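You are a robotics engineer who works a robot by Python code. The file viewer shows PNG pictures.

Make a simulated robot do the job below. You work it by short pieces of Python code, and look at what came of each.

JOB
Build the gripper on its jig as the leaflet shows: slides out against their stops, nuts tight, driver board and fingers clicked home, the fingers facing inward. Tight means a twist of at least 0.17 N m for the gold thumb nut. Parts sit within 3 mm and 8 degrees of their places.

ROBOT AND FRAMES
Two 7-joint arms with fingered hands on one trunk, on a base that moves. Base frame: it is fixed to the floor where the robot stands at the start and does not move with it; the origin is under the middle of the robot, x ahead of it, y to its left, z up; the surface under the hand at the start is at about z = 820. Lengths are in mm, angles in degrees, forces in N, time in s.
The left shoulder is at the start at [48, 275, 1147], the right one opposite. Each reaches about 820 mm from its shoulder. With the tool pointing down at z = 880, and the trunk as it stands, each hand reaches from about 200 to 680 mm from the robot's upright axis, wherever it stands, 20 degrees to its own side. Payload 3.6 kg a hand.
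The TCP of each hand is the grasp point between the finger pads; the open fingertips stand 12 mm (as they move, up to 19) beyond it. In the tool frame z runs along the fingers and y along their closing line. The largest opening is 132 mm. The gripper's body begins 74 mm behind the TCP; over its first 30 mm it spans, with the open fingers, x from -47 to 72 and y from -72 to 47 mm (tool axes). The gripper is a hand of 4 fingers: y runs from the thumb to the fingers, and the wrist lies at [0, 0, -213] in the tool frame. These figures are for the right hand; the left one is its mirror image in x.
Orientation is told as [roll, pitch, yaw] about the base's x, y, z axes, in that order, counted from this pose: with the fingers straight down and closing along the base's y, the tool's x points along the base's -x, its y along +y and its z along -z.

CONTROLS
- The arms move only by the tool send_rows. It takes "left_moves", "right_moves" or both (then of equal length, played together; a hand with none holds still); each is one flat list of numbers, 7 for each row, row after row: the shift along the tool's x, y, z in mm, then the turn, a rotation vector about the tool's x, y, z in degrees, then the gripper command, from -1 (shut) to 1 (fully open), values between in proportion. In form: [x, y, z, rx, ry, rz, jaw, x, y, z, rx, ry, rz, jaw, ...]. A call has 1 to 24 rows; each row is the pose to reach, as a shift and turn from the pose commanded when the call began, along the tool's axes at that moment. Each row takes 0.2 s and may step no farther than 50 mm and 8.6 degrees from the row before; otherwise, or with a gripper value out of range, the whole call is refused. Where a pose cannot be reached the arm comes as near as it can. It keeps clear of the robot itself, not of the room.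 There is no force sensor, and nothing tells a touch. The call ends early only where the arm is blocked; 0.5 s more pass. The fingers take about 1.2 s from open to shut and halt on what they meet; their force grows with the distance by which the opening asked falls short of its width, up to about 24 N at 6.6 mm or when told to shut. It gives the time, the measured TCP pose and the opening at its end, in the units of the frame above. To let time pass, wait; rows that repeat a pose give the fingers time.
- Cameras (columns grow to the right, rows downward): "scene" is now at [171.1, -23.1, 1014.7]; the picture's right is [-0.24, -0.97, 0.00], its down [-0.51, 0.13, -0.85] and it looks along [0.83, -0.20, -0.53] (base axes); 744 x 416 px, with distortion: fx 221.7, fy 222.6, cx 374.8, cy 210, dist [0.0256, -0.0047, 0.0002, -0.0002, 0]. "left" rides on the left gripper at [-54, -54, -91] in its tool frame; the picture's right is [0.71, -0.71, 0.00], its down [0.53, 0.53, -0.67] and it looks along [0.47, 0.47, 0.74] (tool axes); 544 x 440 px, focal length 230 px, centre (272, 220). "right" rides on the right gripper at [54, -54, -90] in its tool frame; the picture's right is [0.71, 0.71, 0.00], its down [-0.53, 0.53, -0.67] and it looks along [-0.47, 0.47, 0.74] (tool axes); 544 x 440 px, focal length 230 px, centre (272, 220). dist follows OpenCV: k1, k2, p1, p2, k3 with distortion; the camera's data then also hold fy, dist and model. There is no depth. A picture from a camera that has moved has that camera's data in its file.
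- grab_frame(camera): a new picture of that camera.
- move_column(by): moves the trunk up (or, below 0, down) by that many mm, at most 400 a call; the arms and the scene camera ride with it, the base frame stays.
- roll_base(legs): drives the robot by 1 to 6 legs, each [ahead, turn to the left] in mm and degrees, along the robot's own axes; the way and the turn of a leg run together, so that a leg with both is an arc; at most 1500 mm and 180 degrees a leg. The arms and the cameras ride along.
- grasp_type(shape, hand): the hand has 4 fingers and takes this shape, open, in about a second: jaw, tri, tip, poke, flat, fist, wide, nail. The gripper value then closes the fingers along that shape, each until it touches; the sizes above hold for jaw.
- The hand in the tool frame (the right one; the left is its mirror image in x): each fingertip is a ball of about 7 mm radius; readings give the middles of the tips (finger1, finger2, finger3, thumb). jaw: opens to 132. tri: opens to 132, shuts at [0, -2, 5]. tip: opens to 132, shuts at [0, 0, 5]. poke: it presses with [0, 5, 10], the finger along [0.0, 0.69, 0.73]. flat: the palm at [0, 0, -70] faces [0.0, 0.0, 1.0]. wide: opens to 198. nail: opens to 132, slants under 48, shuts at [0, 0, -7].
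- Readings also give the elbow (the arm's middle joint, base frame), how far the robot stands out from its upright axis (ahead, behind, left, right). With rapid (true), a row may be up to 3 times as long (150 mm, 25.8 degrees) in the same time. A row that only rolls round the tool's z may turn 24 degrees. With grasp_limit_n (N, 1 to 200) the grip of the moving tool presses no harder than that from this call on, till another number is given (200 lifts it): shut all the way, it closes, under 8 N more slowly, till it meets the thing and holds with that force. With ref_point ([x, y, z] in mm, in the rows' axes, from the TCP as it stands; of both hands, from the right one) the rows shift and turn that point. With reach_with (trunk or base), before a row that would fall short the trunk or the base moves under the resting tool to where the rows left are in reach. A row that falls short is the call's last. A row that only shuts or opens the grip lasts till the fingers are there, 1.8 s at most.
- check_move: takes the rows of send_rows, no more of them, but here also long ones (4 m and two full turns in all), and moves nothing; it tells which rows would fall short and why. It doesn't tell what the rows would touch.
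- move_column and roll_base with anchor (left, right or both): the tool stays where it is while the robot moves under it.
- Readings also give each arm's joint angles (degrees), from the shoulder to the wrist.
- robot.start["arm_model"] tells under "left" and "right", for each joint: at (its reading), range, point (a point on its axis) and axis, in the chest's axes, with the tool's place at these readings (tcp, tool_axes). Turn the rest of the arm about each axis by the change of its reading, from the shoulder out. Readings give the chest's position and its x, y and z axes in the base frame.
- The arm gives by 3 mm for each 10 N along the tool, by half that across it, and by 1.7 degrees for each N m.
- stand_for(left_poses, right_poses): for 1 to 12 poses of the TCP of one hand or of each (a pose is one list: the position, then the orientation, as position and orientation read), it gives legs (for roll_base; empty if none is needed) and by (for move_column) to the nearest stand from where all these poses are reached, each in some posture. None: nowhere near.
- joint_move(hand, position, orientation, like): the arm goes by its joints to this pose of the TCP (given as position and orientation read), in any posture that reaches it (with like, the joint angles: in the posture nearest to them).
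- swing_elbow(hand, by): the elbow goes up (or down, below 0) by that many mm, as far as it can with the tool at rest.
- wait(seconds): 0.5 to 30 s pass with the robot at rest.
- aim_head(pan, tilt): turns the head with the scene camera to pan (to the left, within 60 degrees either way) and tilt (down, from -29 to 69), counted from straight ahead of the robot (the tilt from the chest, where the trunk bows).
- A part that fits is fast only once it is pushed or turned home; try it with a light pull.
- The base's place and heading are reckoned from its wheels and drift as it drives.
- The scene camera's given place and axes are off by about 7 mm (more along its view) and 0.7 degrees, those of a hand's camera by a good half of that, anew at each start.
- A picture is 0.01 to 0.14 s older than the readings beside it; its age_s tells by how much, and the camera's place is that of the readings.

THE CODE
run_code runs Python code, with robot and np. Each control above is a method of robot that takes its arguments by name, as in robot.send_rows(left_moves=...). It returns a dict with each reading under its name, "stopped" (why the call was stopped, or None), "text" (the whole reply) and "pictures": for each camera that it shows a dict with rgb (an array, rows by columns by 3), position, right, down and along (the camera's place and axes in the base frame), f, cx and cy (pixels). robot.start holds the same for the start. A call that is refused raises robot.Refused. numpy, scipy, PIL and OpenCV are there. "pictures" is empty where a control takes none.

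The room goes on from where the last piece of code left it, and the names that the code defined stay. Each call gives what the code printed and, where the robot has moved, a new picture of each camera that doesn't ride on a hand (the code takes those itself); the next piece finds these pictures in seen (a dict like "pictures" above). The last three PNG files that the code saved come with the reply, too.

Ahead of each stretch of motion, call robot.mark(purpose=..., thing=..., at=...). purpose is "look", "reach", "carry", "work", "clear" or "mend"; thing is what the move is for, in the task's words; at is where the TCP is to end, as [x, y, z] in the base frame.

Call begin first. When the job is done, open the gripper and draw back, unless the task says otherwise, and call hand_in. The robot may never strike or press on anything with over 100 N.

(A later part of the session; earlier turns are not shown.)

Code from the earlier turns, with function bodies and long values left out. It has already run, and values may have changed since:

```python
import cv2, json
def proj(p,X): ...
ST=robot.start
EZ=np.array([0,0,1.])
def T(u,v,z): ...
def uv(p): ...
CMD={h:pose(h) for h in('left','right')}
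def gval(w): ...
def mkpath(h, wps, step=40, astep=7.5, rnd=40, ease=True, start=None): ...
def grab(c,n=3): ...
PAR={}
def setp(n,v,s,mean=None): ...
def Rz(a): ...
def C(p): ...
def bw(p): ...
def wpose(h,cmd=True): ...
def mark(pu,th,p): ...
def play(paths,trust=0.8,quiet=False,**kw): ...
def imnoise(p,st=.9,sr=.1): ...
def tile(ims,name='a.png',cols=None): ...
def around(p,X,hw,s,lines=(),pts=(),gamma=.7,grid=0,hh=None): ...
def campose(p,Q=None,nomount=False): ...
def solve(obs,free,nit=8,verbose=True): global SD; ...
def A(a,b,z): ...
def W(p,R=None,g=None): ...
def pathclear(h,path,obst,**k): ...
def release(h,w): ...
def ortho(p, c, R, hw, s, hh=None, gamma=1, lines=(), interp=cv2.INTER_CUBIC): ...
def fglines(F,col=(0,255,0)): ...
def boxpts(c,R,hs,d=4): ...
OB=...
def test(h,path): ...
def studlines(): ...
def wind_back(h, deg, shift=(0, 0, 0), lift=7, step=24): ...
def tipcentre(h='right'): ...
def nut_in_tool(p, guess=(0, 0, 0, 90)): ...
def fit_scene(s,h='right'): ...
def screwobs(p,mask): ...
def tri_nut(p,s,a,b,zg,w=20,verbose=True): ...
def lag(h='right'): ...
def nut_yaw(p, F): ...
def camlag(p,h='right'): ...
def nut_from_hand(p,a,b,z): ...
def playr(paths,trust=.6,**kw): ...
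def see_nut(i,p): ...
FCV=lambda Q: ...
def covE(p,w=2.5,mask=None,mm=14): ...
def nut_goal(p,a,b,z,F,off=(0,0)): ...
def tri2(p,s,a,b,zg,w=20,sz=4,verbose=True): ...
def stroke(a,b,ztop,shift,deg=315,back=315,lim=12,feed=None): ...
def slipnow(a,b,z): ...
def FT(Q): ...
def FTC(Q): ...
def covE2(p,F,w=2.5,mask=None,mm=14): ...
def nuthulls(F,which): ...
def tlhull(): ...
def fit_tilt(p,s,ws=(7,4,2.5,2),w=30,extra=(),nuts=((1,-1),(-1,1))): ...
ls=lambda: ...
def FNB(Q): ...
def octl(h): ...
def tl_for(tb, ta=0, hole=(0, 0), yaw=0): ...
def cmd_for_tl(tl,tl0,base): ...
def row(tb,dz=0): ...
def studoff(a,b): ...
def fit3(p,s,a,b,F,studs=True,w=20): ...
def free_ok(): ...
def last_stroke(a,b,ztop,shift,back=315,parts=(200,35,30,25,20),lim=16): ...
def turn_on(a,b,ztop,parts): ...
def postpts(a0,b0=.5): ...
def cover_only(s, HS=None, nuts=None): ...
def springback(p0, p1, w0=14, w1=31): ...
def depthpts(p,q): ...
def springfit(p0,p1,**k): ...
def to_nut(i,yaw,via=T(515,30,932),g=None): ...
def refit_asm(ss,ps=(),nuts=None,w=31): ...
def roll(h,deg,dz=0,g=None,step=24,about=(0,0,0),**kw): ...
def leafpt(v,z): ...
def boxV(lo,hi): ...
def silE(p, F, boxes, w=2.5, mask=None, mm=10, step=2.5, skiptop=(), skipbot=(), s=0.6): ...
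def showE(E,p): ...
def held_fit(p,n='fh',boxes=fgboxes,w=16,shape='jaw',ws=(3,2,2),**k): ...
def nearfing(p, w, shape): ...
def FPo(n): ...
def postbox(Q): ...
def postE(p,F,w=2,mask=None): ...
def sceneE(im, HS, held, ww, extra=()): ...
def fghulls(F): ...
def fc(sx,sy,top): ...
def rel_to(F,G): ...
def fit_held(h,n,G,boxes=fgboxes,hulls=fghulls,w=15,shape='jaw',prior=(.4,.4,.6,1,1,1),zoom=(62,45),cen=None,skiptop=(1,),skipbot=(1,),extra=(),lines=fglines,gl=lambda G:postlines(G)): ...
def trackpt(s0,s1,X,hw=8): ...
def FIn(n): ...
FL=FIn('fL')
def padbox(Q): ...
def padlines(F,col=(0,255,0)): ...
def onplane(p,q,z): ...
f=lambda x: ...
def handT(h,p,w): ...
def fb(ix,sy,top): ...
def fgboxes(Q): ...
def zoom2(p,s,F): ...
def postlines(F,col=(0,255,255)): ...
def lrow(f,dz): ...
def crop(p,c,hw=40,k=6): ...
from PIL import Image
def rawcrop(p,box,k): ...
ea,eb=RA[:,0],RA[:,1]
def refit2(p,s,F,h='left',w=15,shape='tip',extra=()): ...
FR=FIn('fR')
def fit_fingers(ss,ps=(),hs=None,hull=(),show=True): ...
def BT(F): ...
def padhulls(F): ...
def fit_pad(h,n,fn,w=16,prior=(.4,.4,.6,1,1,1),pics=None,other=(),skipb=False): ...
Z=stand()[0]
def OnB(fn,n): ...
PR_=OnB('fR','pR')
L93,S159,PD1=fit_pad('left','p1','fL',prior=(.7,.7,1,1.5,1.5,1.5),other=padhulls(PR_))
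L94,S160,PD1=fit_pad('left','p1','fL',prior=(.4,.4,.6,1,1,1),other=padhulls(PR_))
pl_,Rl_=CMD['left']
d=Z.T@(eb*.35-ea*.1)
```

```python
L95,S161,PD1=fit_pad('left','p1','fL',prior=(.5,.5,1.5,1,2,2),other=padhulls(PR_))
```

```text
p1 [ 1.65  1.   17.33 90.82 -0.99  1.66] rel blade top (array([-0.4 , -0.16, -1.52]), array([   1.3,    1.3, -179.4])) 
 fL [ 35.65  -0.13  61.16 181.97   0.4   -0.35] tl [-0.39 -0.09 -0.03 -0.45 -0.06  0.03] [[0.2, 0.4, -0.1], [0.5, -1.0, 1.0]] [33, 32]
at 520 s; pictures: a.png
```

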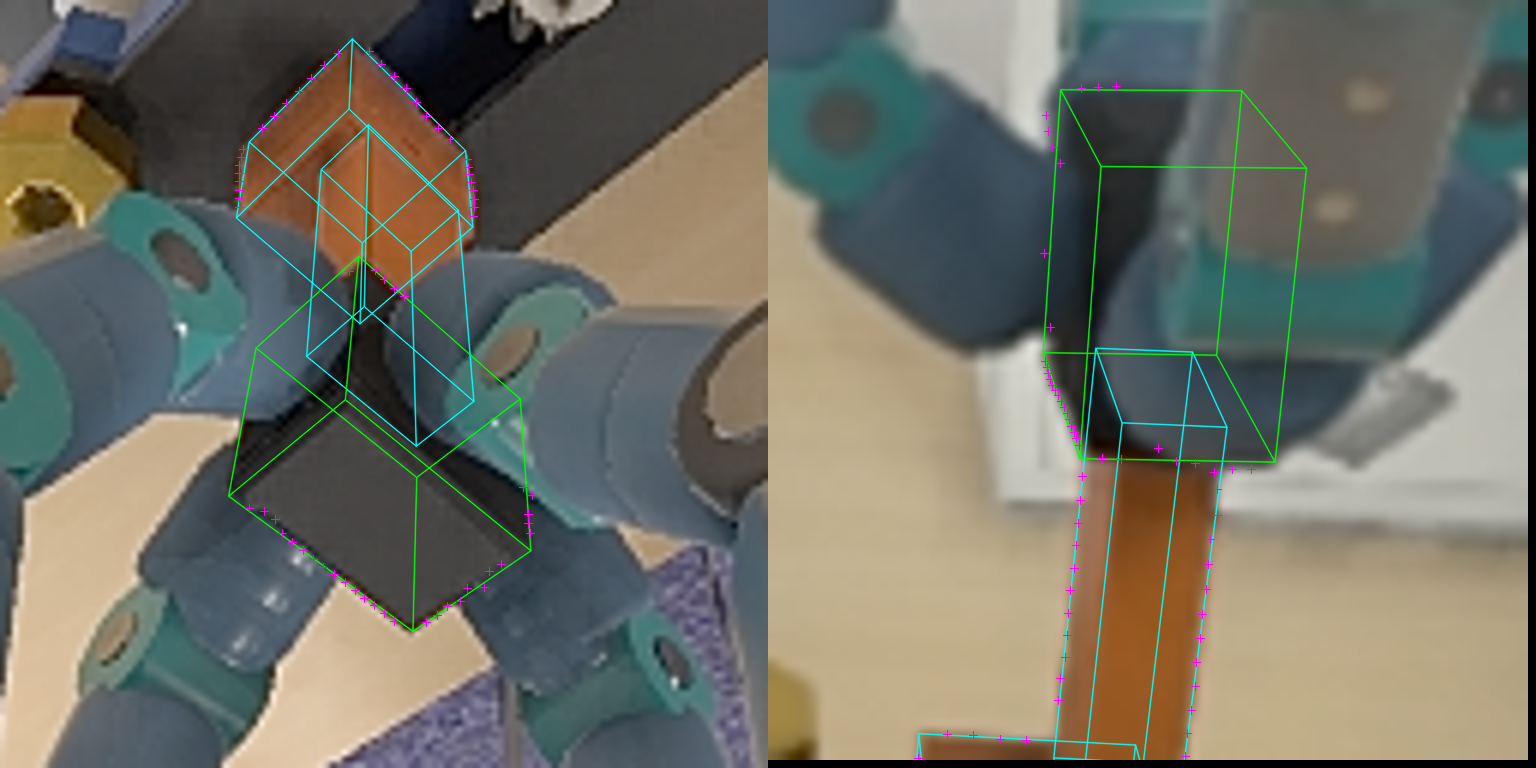

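```python
def gcrop(p,box,k,g=.55):
    im=rawcrop(p,box,k);return (255*(im/255.)**g).astype(np.uint8)
q=proj(C(L95),PD1(PAR)[0]+8*EZ)[0].round().astype(int);bx=(q[0]-38,q[1]-48,q[0]+38,q[1]+38)
tile([gcrop(L94,bx,10),gcrop(L95,bx,10)],'a.png')
q=proj(C(S161),PD1(PAR)[0]+6*EZ)[0].round().astype(int);bx2=(q[0]-22,q[1]-28,q[0]+22,q[1]+24)
tile([gcrop(S159,bx2,12),gcrop(S160,bx2,12),gcrop(S161,bx2,12)],'b.png');print(bx,bx2)
```

```text
(np.int64(235), np.int64(152), np.int64(311), np.int64(238)) (np.int64(409), np.int64(181), np.int64(453), np.int64(233))
at 520 s; pictures: a.png, b.png
```

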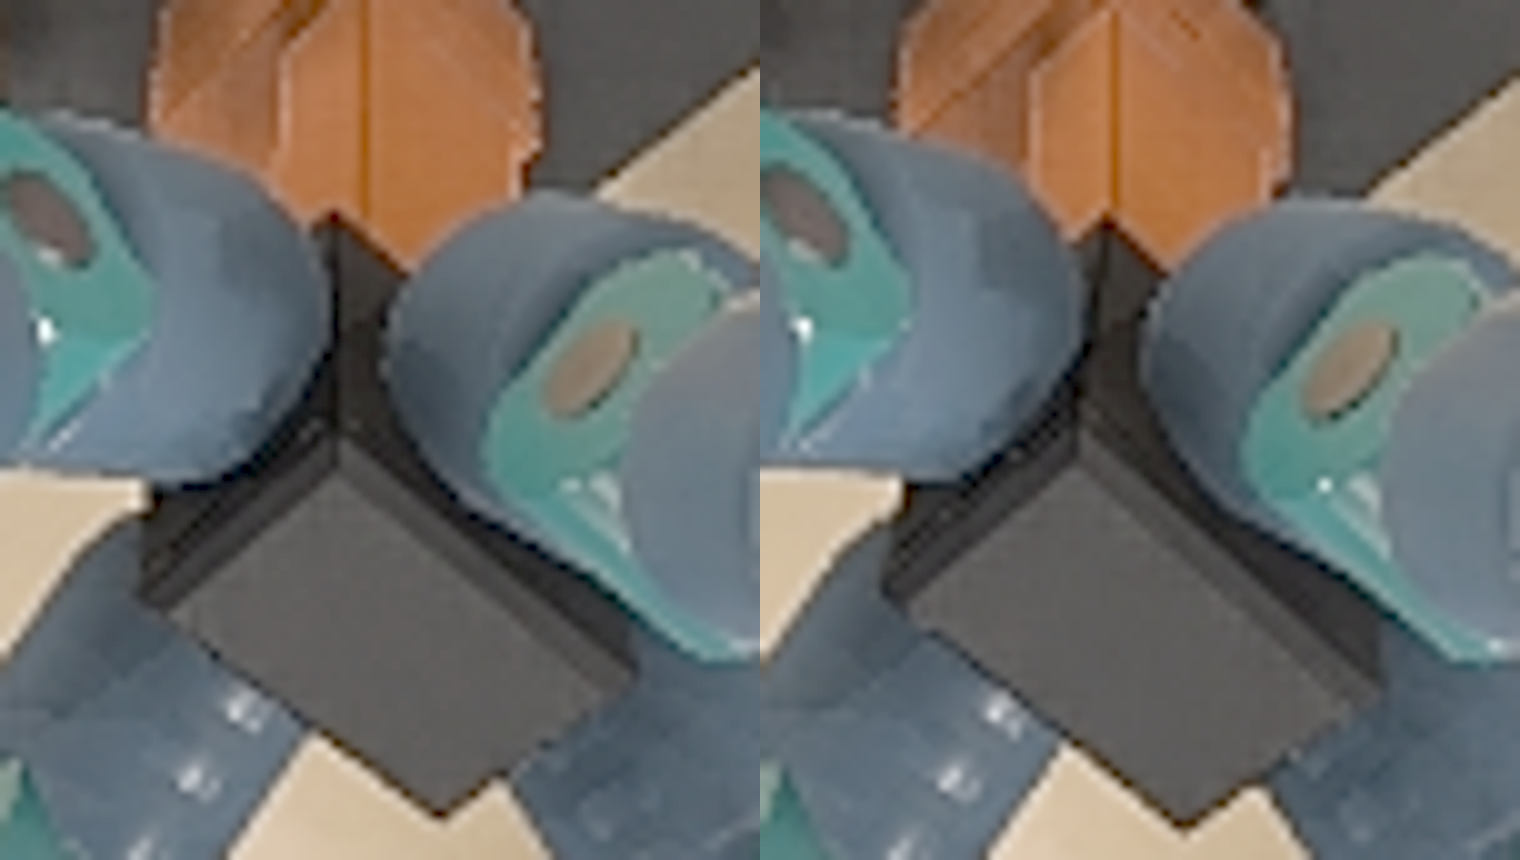

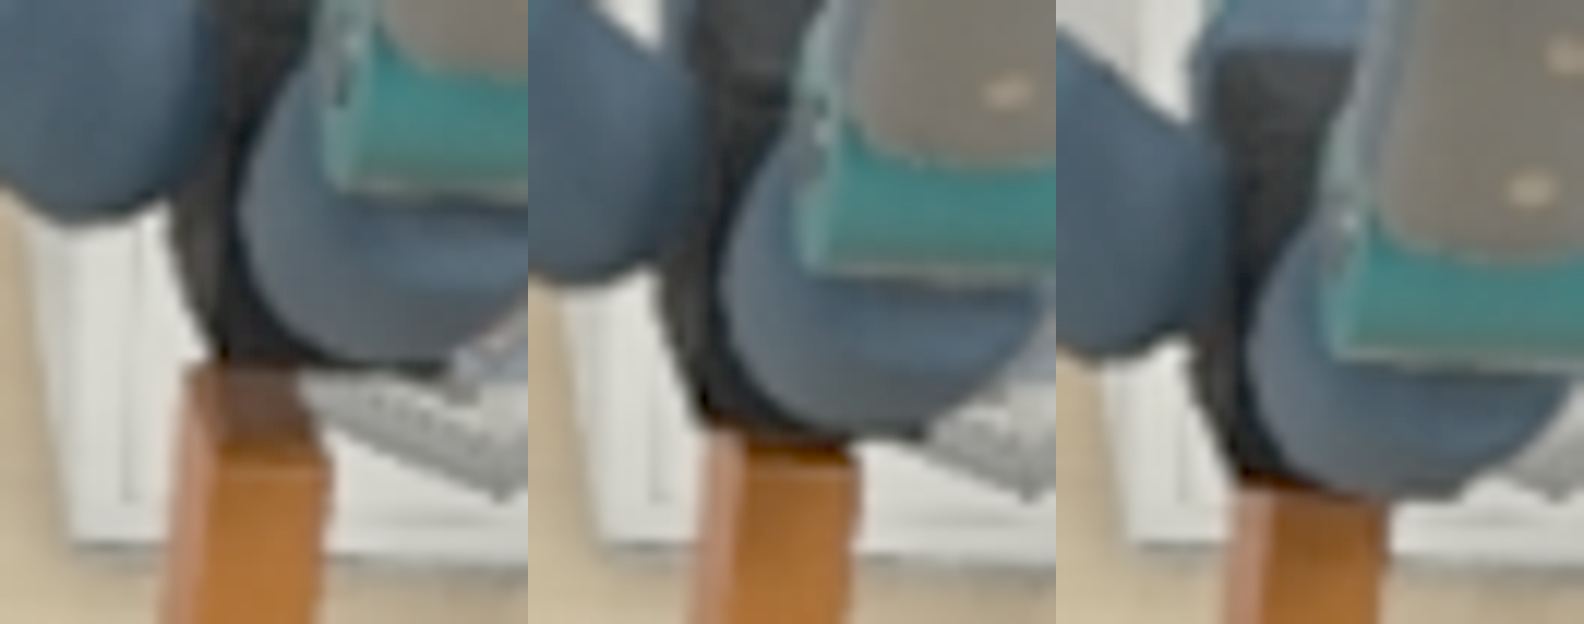

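```python
pl_,Rl_=CMD['left'];d=Z.T@(eb*1.0-ea*.5)
mark('mend','second black pad',bw(pl_+d))
play({'left':[(pl_+d*f+[0,0,z],Rl_,-1) for f,z in ((.2,2.2),(1,2.2),(1,.8),(1,-.3))]},trust=0);print(ST['left_fingertips'])
```

```text
left t 521.1 uvz [554.7 212.  973.6] eul [  0.1  -0.2 -19.1] err(uvz) cam [ 1.2 -1.   0.4] read [ 1.7 -0.8  0.5] [ 0.  -0.2 -0.1] w 12.5 q [ 91  27 -68 107 -87  95  14]
[[-14.4, 0.2, 4.9], [0.1, 13.1, 4.1], [17.4, 0.0, 4.6], [0.4, -10.1, 4.7]]
at 521 s; pictures: scene
```

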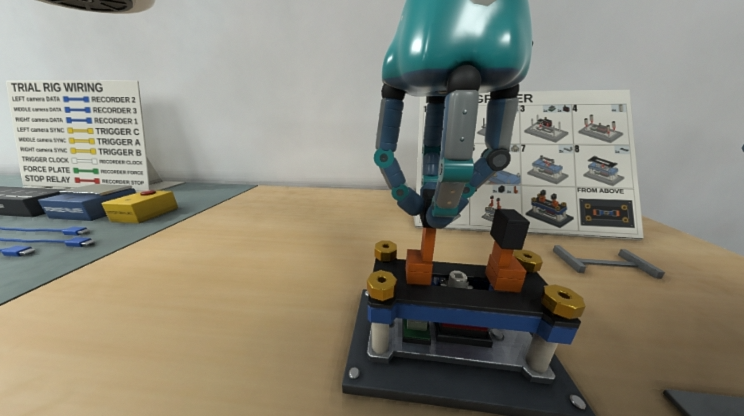

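```python
L96,S162,PD1=fit_pad('left','p1','fL',prior=(.5,.5,1.5,1,2,2),other=padhulls(PR_))
tile([gcrop(L95,bx,10),gcrop(L96,bx,10)],'b.png')
```

```text
p1 [ 1.49  1.28 18.11 91.68 -0.1  -0.29] rel blade top (array([-0.1 , -0.66, -5.88]), array([  -0.9,    0.2, -178.5])) 
 fL [ 35.6   -0.23  61.13 182.06   0.42  -0.23] tl [-0.39  0.03 -0.04 -0.62 -0.07  0.05] [[-0.8, 0.0, -0.2], [0.5, -0.9, 0.9]] [28, 34]
at 521 s; pictures: a.png, b.png
```

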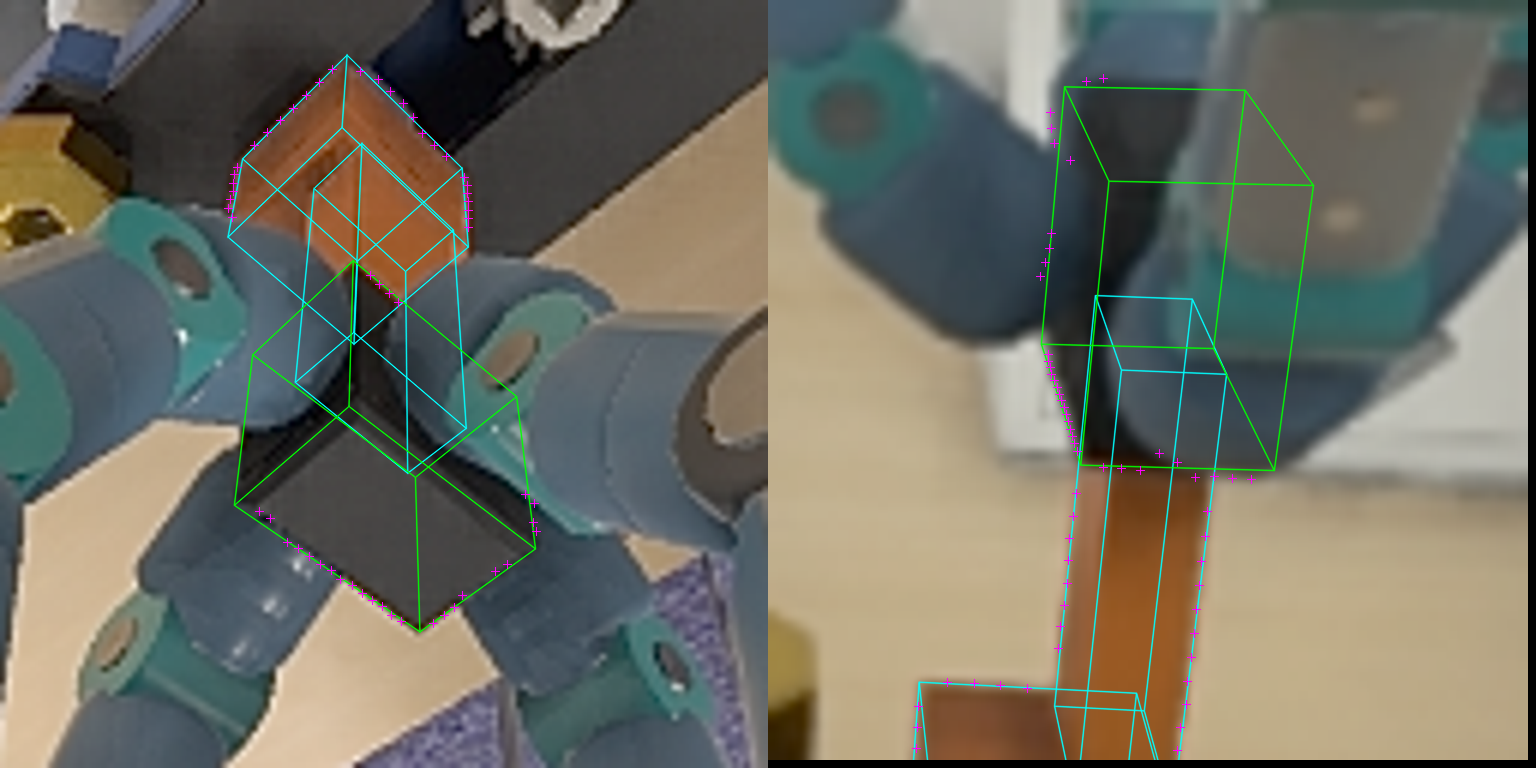

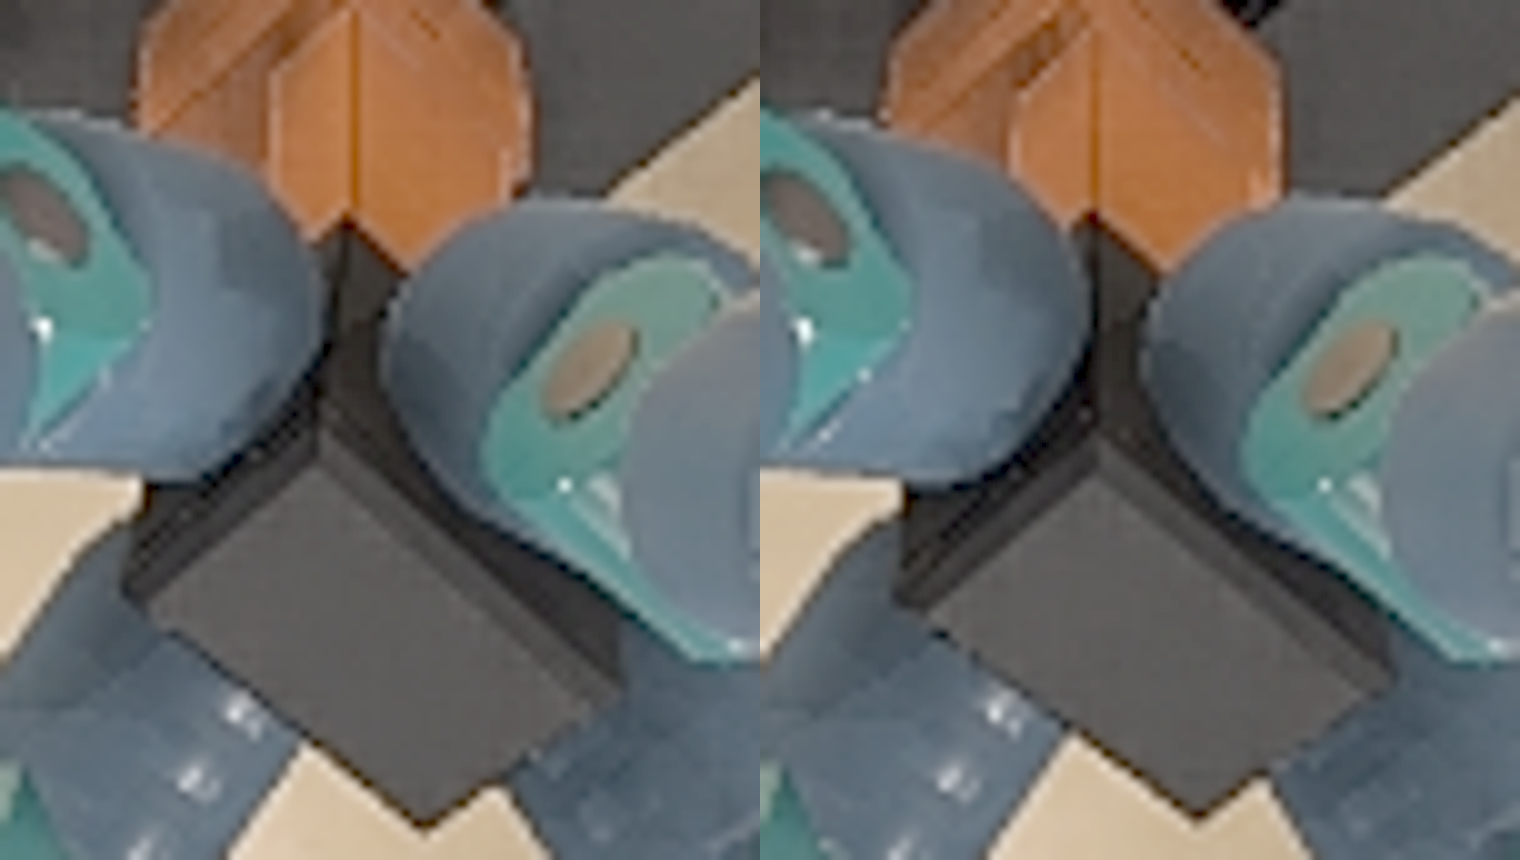

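```python
pl_,Rl_=CMD['left'];d=Z.T@(ea*.7)
mark('work','second black pad',bw(pl_)-[0,0,14.7])
play({'left':[(pl_+d*f-[0,0,z],Rl_,-1) for f,z in ((0,3),(.3,7),(.6,10.5),(1,13.5),(1,16),(1,17.5),(1,18.5))]},trust=0);print(ST['left_fingertips'])
```

```text
left t 523.1 uvz [554.  211.8 957.6] eul [ -0.1  -0.2 -19.2] err(uvz) cam [ 0.4 -1.8  2.9] read [ 1.  -1.7  2.3] [-0.2 -0.1 -0.1] w 13.7 q [ 90  26 -69 108 -89  93  14]
[[-14.4, 0.2, 4.9], [0.1, 13.1, 4.1], [17.3, 0.5, 5.3], [0.4, -10.1, 4.7]]
at 523 s; pictures: scene
```

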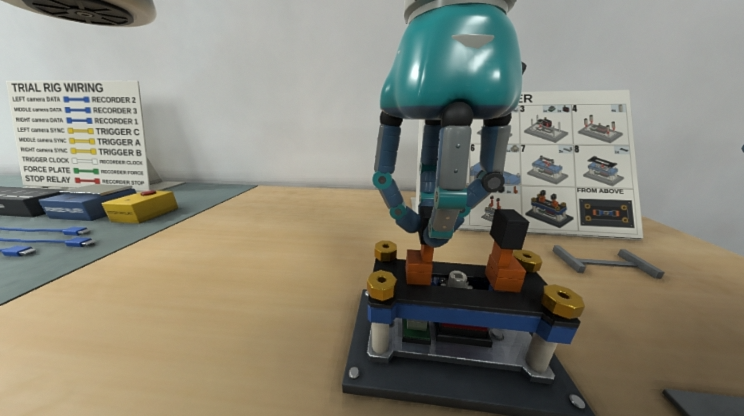

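```python
L97,S163,PD1=fit_pad('left','p1','fL',prior=(.5,.5,2,1,2,2),other=padhulls(PR_))
```

```text
p1 [ 1.34  1.27 17.04 91.65 -0.44 -0.97] rel blade top (array([ -0.52,  -0.42, -20.25]), array([  -1.6,    0.8, -179. ])) 
 fL [ 35.67  -0.03  61.1  182.07   0.39  -0.24] tl [-0.49 -0.22 -0.05 -0.29 -0.07  0.05] [[-0.2, 0.4, 0.3], [0.5, -1.0, 0.9]] [30, 38]
at 523 s; pictures: a.png
```

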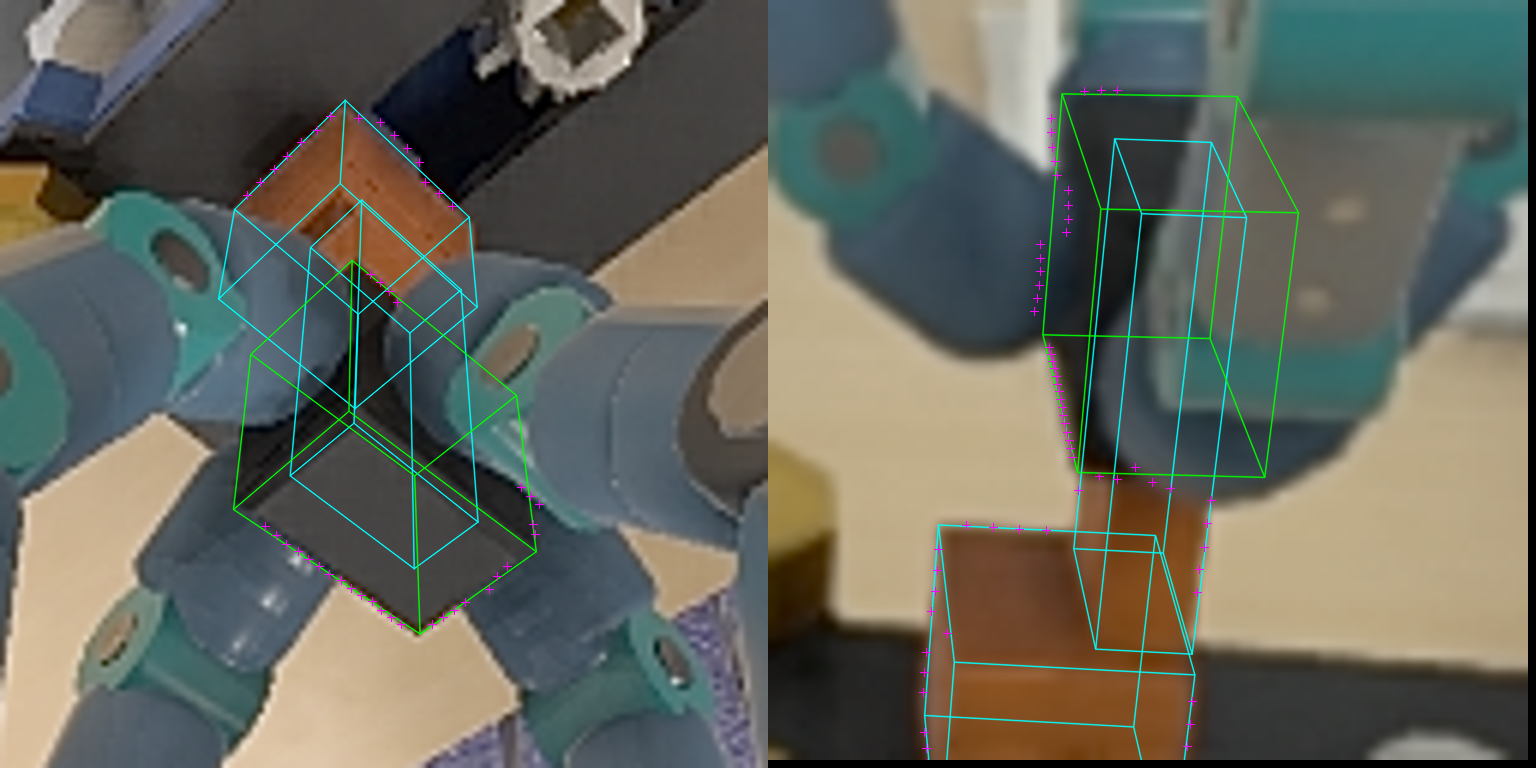

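```python
mark('clear','second black pad',bw(CMD['left'][0]))
release('left',38);print(ST['left_fingertips'])
```

```text
opened to 38.2 t 524.3
[[-24.8, -0.6, 5.1], [1.0, 25.1, 4.8], [27.1, 0.6, 4.8], [0.2, -25.2, 5.3]]
at 524 s; pictures: scene
```

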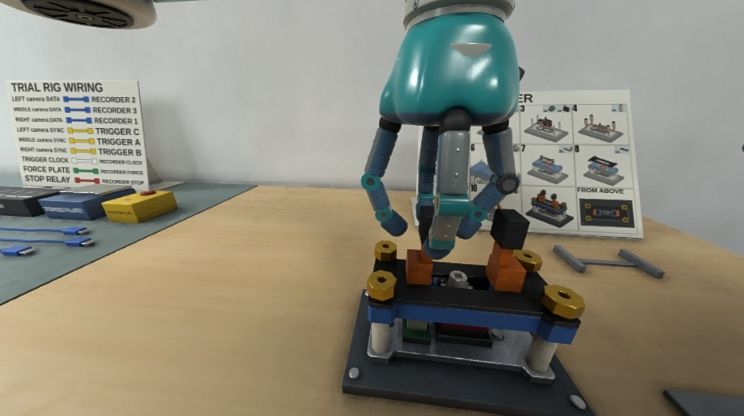

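```python
PAR['p1'][2]-=2.5
L98,S164,PD1=fit_pad('left','p1','fL',w=38,prior=(1,1,3,1.5,2,2),other=padhulls(PR_))
print(ST['left_fingertips'])
print([k for k in PAR if not k.startswith('im')][:120])
```

```text
p1 [ 1.12 -0.06 12.61 90.61 -0.15  0.55] rel blade top (array([ -0.25,  -0.08, -19.99]), array([   0. ,    0.4, -179.9])) 
 fL [ 35.46  -0.17  61.09 182.19   0.38  -0.34] tl [-0.31  0.01 -0.05 -0.47 -0.08  0.06] [[0.7, -1.2, 0.2], [0.4, -0.8, 0.7]] [74, 25]
[[-24.8, -0.6, 5.1], [1.0, 25.1, 4.8], [27.1, 0.6, 4.8], [0.2, -25.2, 5.3]]
['scene', 'left', 'right', 'stand0', 'table', 'jig', 'tray', 'p_pinR', 'p_pinL', 'p_sFL', 'p_sBL', 'p_sBR', 'p_sFR', 'p_stNL', 'p_stNR', 'p_sbNL', 'p_sbNR', 'p_bh1', 'p_bh2', 'p_bh3', 'p_leafBL', 'p_leafBR', 'p_leafTR', 'p_trayFR', 'p_trayBR', 'p_nut4', 'p_sp4', 'p_shaft', 'stand2', 'bp', 'bpg', 'tipg', 'bpo', 'tp1', 'tp10', 'tp3', 'tp12', 'bph', 'asm', 'brd', 'brg', 'brh', 'stand3', 'mot', 'mog', 'moh', 'spg', 'mo2', 'mr', 'band', 'sp0', 'sp1', 'sp2', 'sp3', 'sph', 'stand4', 'blu', 'blg', 'blh', 'hou', 'pin', 'png', 'shf', 'pih', 'pi0', 'rkg', 'rk1', 'rk2', 'stand5', 'fg', 'f1', 'f2', 'r2h', 'r2s', 'cvg', 'cv', 'r1h', 'r1s', 'cvh', 'ng', 'n1', 'n2', 'n3', 'n4', 'nh', 'nt', 'nz', 'cvp', 'tl', 'fh', 'p1', 'p2', 'pg', 'fL', 'pdg', 'd2', 'd1', 'gh', 'hc', 'fR', 'pR']
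at 524 s; pictures: a.png
```

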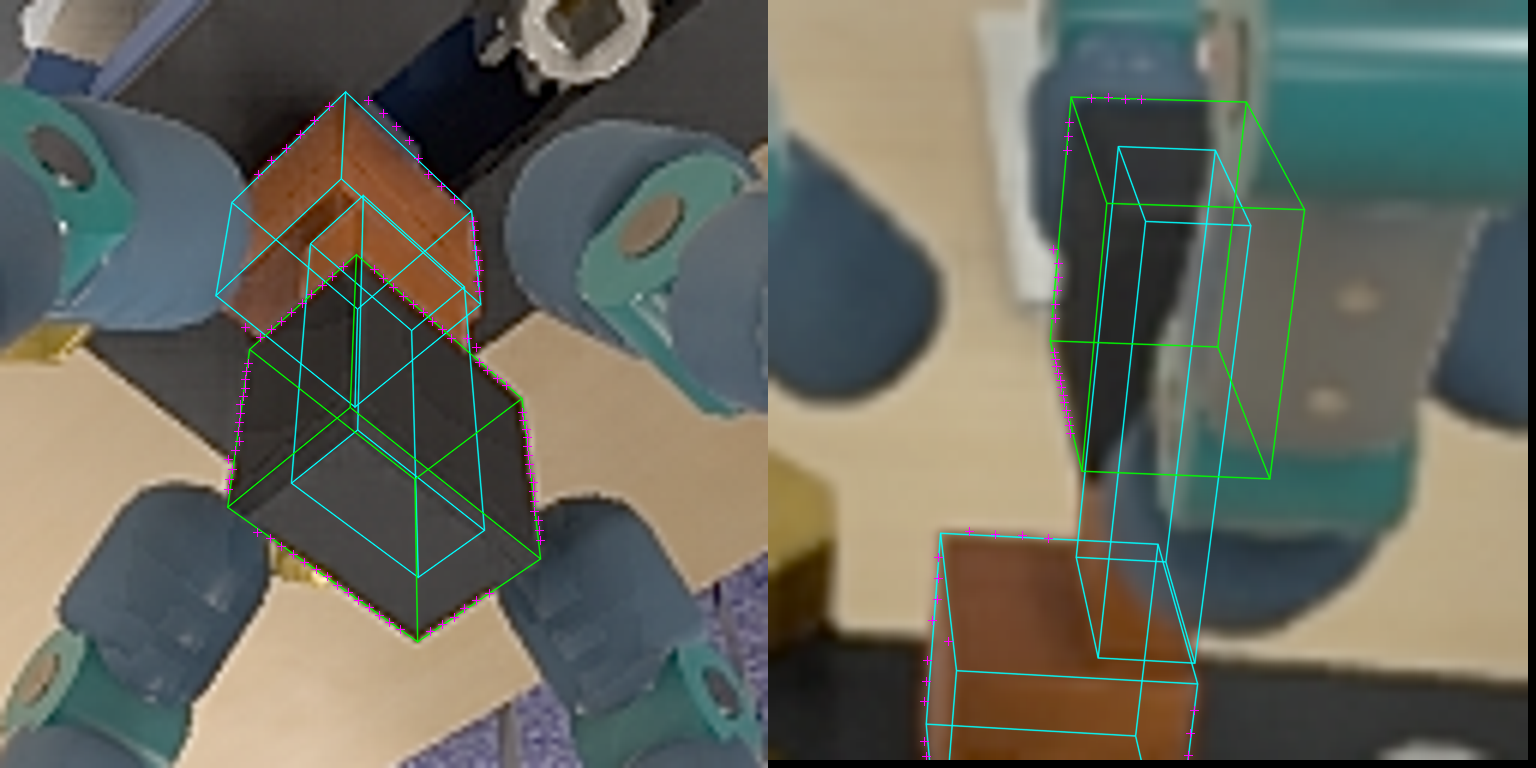

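```python
print(PAR['png'],PAR['pin'],PAR['rkg'])
c,R=FT(PAR)
top=OB['pin'][:,2].max()-839.2;print(top)
Rv=np.c_[-R[:,0],-R[:,1],R[:,2]]
sq=lambda h,z,ang=0:np.array([c+R@(Rz(ang)@[x*h,y*h,z]) for x,y in((1,1),(1,-1),(-1,-1),(-1,1),(1,1))])
ims=[]
for p in (L98,L97):
    for z in (64,):
        ims.append(ortho(p,c+R@[0,0,z],Rv,22,17,gamma=.7,lines=[sq(4.3,z),sq(9,z)]))
tile(ims,'a.png')
Image.fromarray(cv2.resize(L98['rgb'],None,fx=2.4,fy=2.4,interpolation=cv2.INTER_CUBIC)).save('b.png')
```

```text
[13.81  9.37  7.   20.39  3.51] [901.7  116.49 820.34 213.28] [ 4.86 27.82  8.98  5.75  6.04  5.74 21.87 15.12 10.55 48.83 13.94  6.28]
57.458165670103085
at 524 s; pictures: a.png, b.png
```

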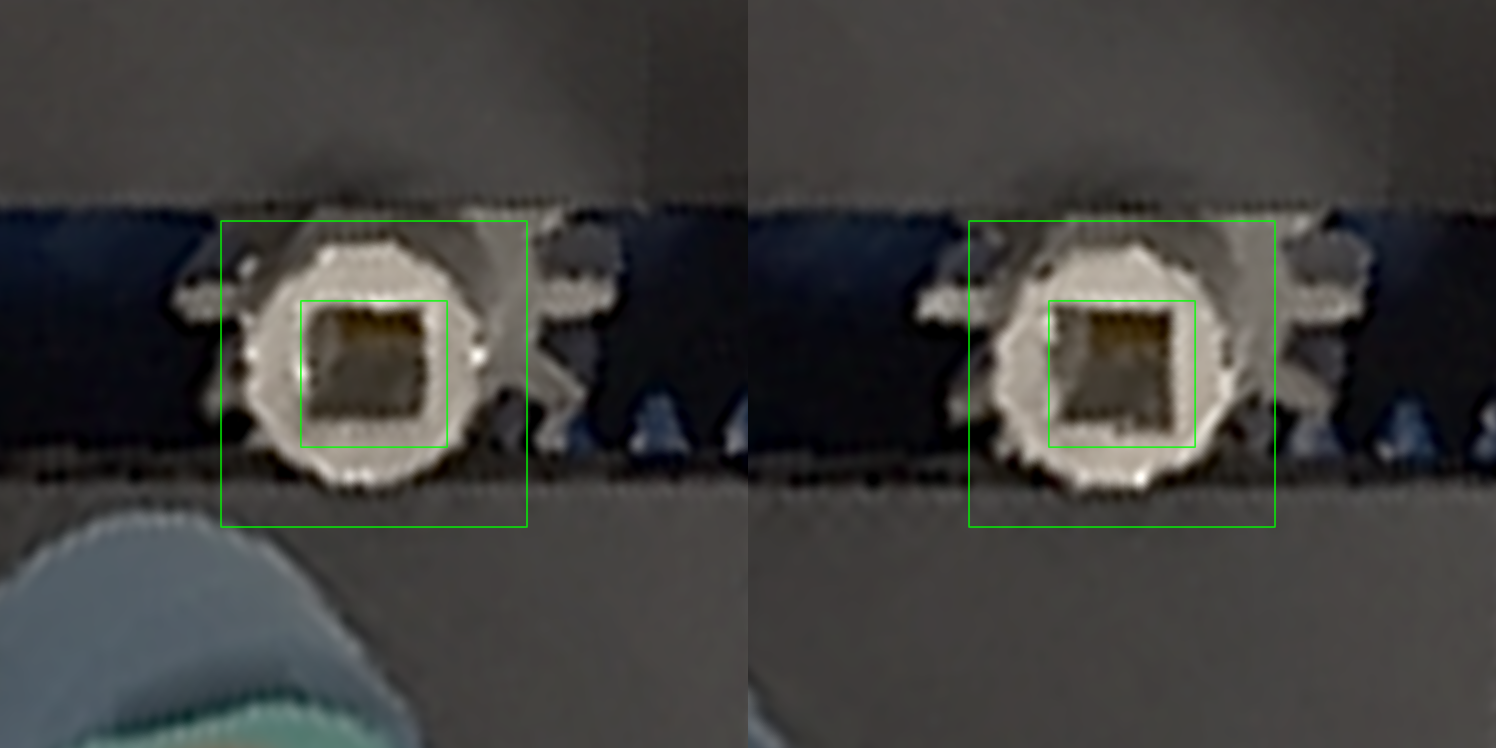

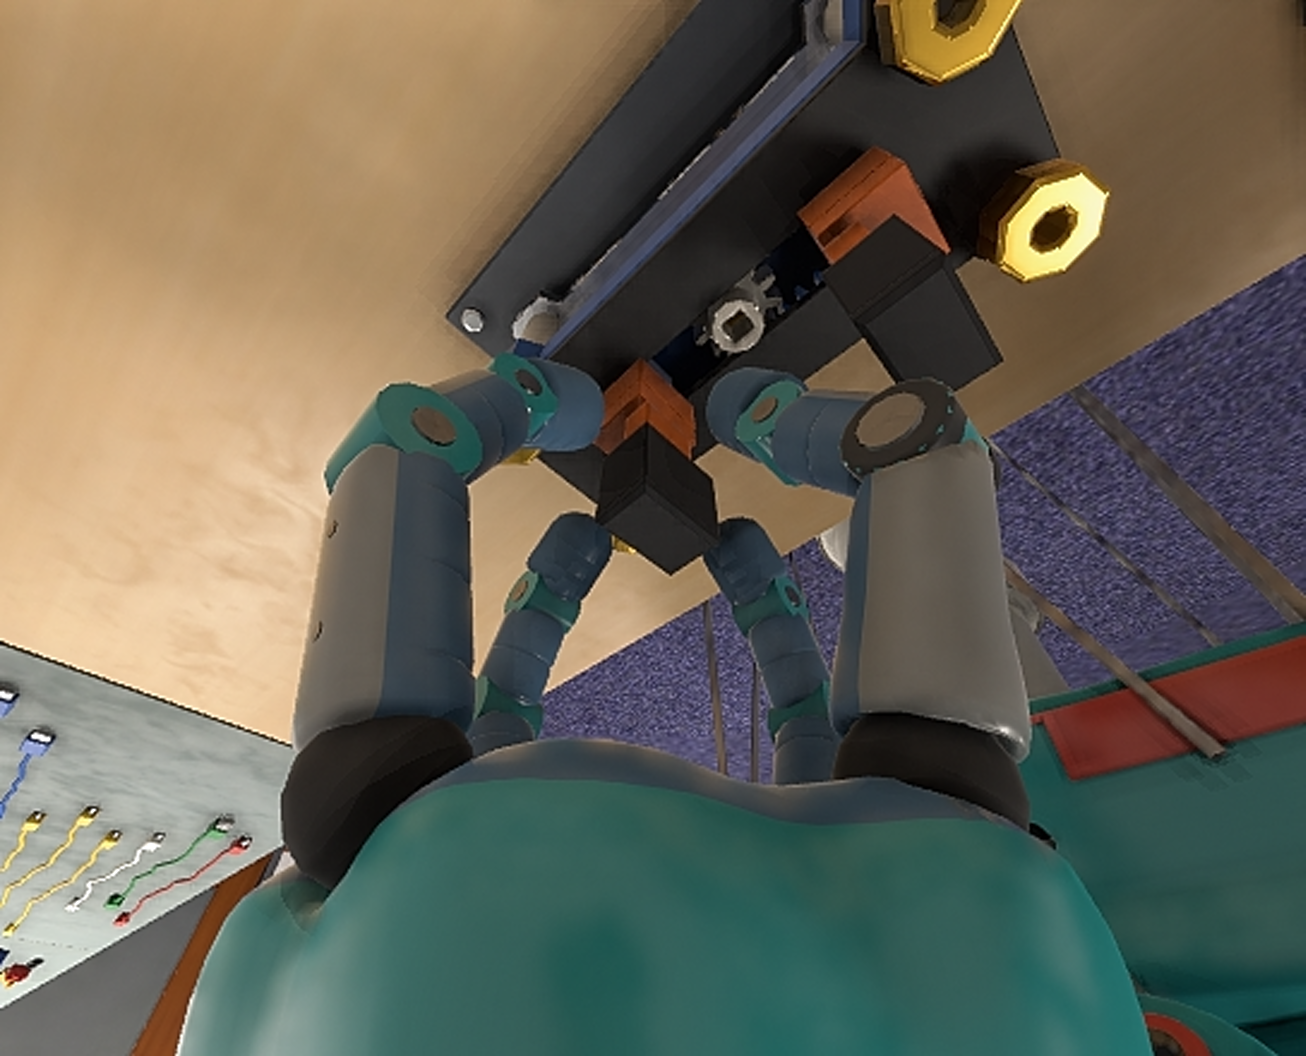

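```python
def edge_x(s,y0,y1,x0,x1):
    im=s['rgb'][y0:y1,x0:x1].astype(float);o=(im[...,0]-im[...,2]).mean(0);g=np.abs(np.diff(o));k=g.argmax();w=g[max(k-2,0):k+3];return x0+.5+(np.arange(max(k-2,0),max(k-2,0)+len(w))*w).sum()/w.sum()
def cen(s,box):
    im=s['rgb'][box[1]:box[3],box[0]:box[2]].astype(float);m=np.clip((im[...,1]-im[...,2]-25)/25,0,1)*(im[...,2]<.45*im[...,1]);yy,xx=np.mgrid[box[1]:box[3],box[0]:box[2]];return (m*xx).sum()/m.sum(),(m*yy).sum()/m.sum()
for nm in('S146','S147','S148','S150','S151','S153','S154','S155','S157','S158','S159','S160','S162','S163','S164'):
    s=globals()[nm];n=cen(s,(362,268,399,308));e=edge_x(s,int(n[1])-16,int(n[1])-8,400,414)
    print(nm,np.round(n,2),round(e,2),round(e-n[0],2),uv(campose(s)[0]).round(1))
```

```text
S146 [379.97 290.03] 403.76 23.79 [ 385.6  242.2 1035.9]
S147 [379.9  289.94] 403.65 23.75 [ 385.5  242.1 1036. ]
S148 [379.92 290.  ] 403.8 23.89 [ 385.3  242.3 1036.2]
S150 [380.8  290.41] 404.82 24.02 [ 385.5  242.4 1036.4]
S151 [380.93 290.31] 405.19 24.26 [ 385.   242.1 1036.7]
S153 [380.77 290.43] 404.78 24.0 [ 384.6  242.7 1035.6]
S154 [380.73 290.46] 404.81 24.08 [ 385.5  242.2 1035.7]
S155 [380.94 285.77] 405.74 24.8 [ 386.1  242.2 1031. ]
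S157 [380.91 285.72] 405.71 24.8 [ 386.   242.2 1031. ]
S158 [380.88 285.62] 405.66 24.78 [ 386.1  242.1 1031. ]
S159 [380.8  285.52] 405.3 24.5 [ 385.7  242.2 1031.5]
S160 [380.92 285.63] 405.35 24.43 [ 385.8  242.2 1031.4]
S162 [380.91 285.67] 405.57 24.66 [ 385.7  242.1 1031.3]
S163 [380.84 285.52] 405.58 24.75 [ 385.3  242.  1031.5]
S164 [380.82 285.58] 405.6 24.78 [ 385.6  242.2 1031.1]
at 524 s; pictures: none, as the robot has not moved
```

```python
setp('pL',np.r_[0,0,-20.3,180,0,0],[.3,.3,.3,1,1,1]);PL_=OnB('fL','pL');c,R=PL_(PAR);OB['padL']=boxpts(c+R@[0,0,12],R,[7.3,11.3,12])
plw,Rlw=wpose('left');park=T(530,410,1018)
wpL=[W(plw+[0,0,50]-ea*.5),W(plw*.6+park*.4+[0,0,34],None,gval(70)),W(park,None,1)]
pathL=mkpath('left',wpL,step=34,rnd=16);dense=mkpath('left',wpL,step=8,rnd=16,ease=False)
print([uv(bw(p)).round(0).tolist()+[round((g+1)*66)] for p,_,g in pathL])
cl=[pathclear('left',dense,OB[k],shape='jaw') for k in('padL','padR')];print([x.round(0).astype(int).tolist() for x in cl])
tt=test('left',pathL);print(tt)
assert 'every row' in tt and min(x.min() for x in cl)>3
mark('clear','gripper',park)
play({'left':pathL},trust=0)
```

```text
[[554.0, 213.0, 971.0, 38], [553.0, 217.0, 1001.0, 38], [550.0, 246.0, 1009.0, 51], [546.0, 276.0, 1012.0, 63], [543.0, 306.0, 1014.0, 77], [539.0, 336.0, 1016.0, 93], [535.0, 366.0, 1017.0, 109], [532.0, 396.0, 1018.0, 125], [530.0, 410.0, 1018.0, 132]]
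[[7, 7, 9, 14, 21, 27, 29, 30, 30, 31, 32, 33, 35, 38, 42, 45, 49, 53, 57, 62, 66, 71, 76, 81, 86, 91, 97, 102, 107, 113, 118], [13, 17, 20, 23, 28, 35, 41, 47, 52, 57, 63, 69, 74, 80, 86, 92, 97, 102, 108, 113, 119, 124, 130, 135, 141, 146, 152, 158, 163, 169, 174]]
every row is in reach
left t 526.6 uvz [ 531.   409.6 1019.8] eul [  0.   -0.  -19.2] err(uvz) cam [ 1.  -0.4  1.8] read [ 0.  -0.7  0. ] [-0.  -0.  -0.1] w 122.6 q [ 81  64 -52 135 -74  99   6]
at 527 s; pictures: scene
```

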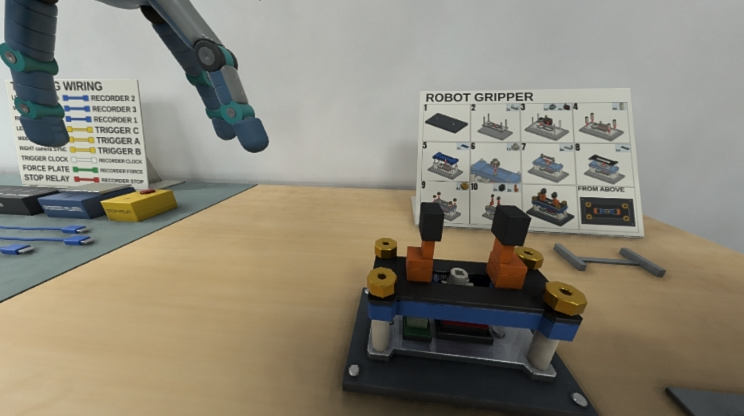

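```python
S165=grab('scene');L99=grab('left');R147=grab('right')
for p in(S165,L99,R147): imnoise(p)
setp('fL',np.r_[35.8,0,61.3,181.5,0,0],[1,1,1,1,1,1]);setp('fR',np.r_[-36.4,-.5,61.3,0,0,0],[1,1,1,1,1,1]);PAR['tl'][2]=0;PAR['tl'][4:]=0
E,EF=fit_fingers([S165],hull=padhulls(PL_)+padhulls(PR_))
for n in('pL','pR'): setp(n,PAR[n].copy(),[.3,.3,3,2,2,2])
for ww in(3,2,2):
    EP=silE(S165,PL_,padbox,ww,None,mm=8,step=1.5)+silE(S165,PR_,padbox,ww,None,mm=8,step=1.5);solve(EP,['pL','pR'],verbose=False)
print(PAR['pL'].round(2),PAR['pR'].round(2))
tile([around(S165,A(0,0,52),135,5.6,lines=fglines(FL)+fglines(FR)+padlines(PL_)+padlines(PR_),hh=115)],'a.png')
tile([gcrop(S165,(335,195,605,416),5,.75)],'b.png')
tile([gcrop(S165,(415,85,650,245),6,.9)],'c.png')
```

```text
tl [-0.12  0.72  0.    0.03 -0.01 -0.  ] 
fL [ 35.54  -0.12  61.32 181.78   0.19  -0.06] [0.27 0.33 0.14 0.7  0.67 0.41] 
fR [-36.6   -0.53  61.34   0.43  -0.14  -0.13] [0.27 0.3  0.14 0.89 0.61 0.47]
[  0.08  -0.1  -20.54 180.29   2.98  -0.62] [  0.05   0.06 -20.48 180.23  -2.19   1.2 ]
at 527 s; pictures: a.png, b.png, c.png
```

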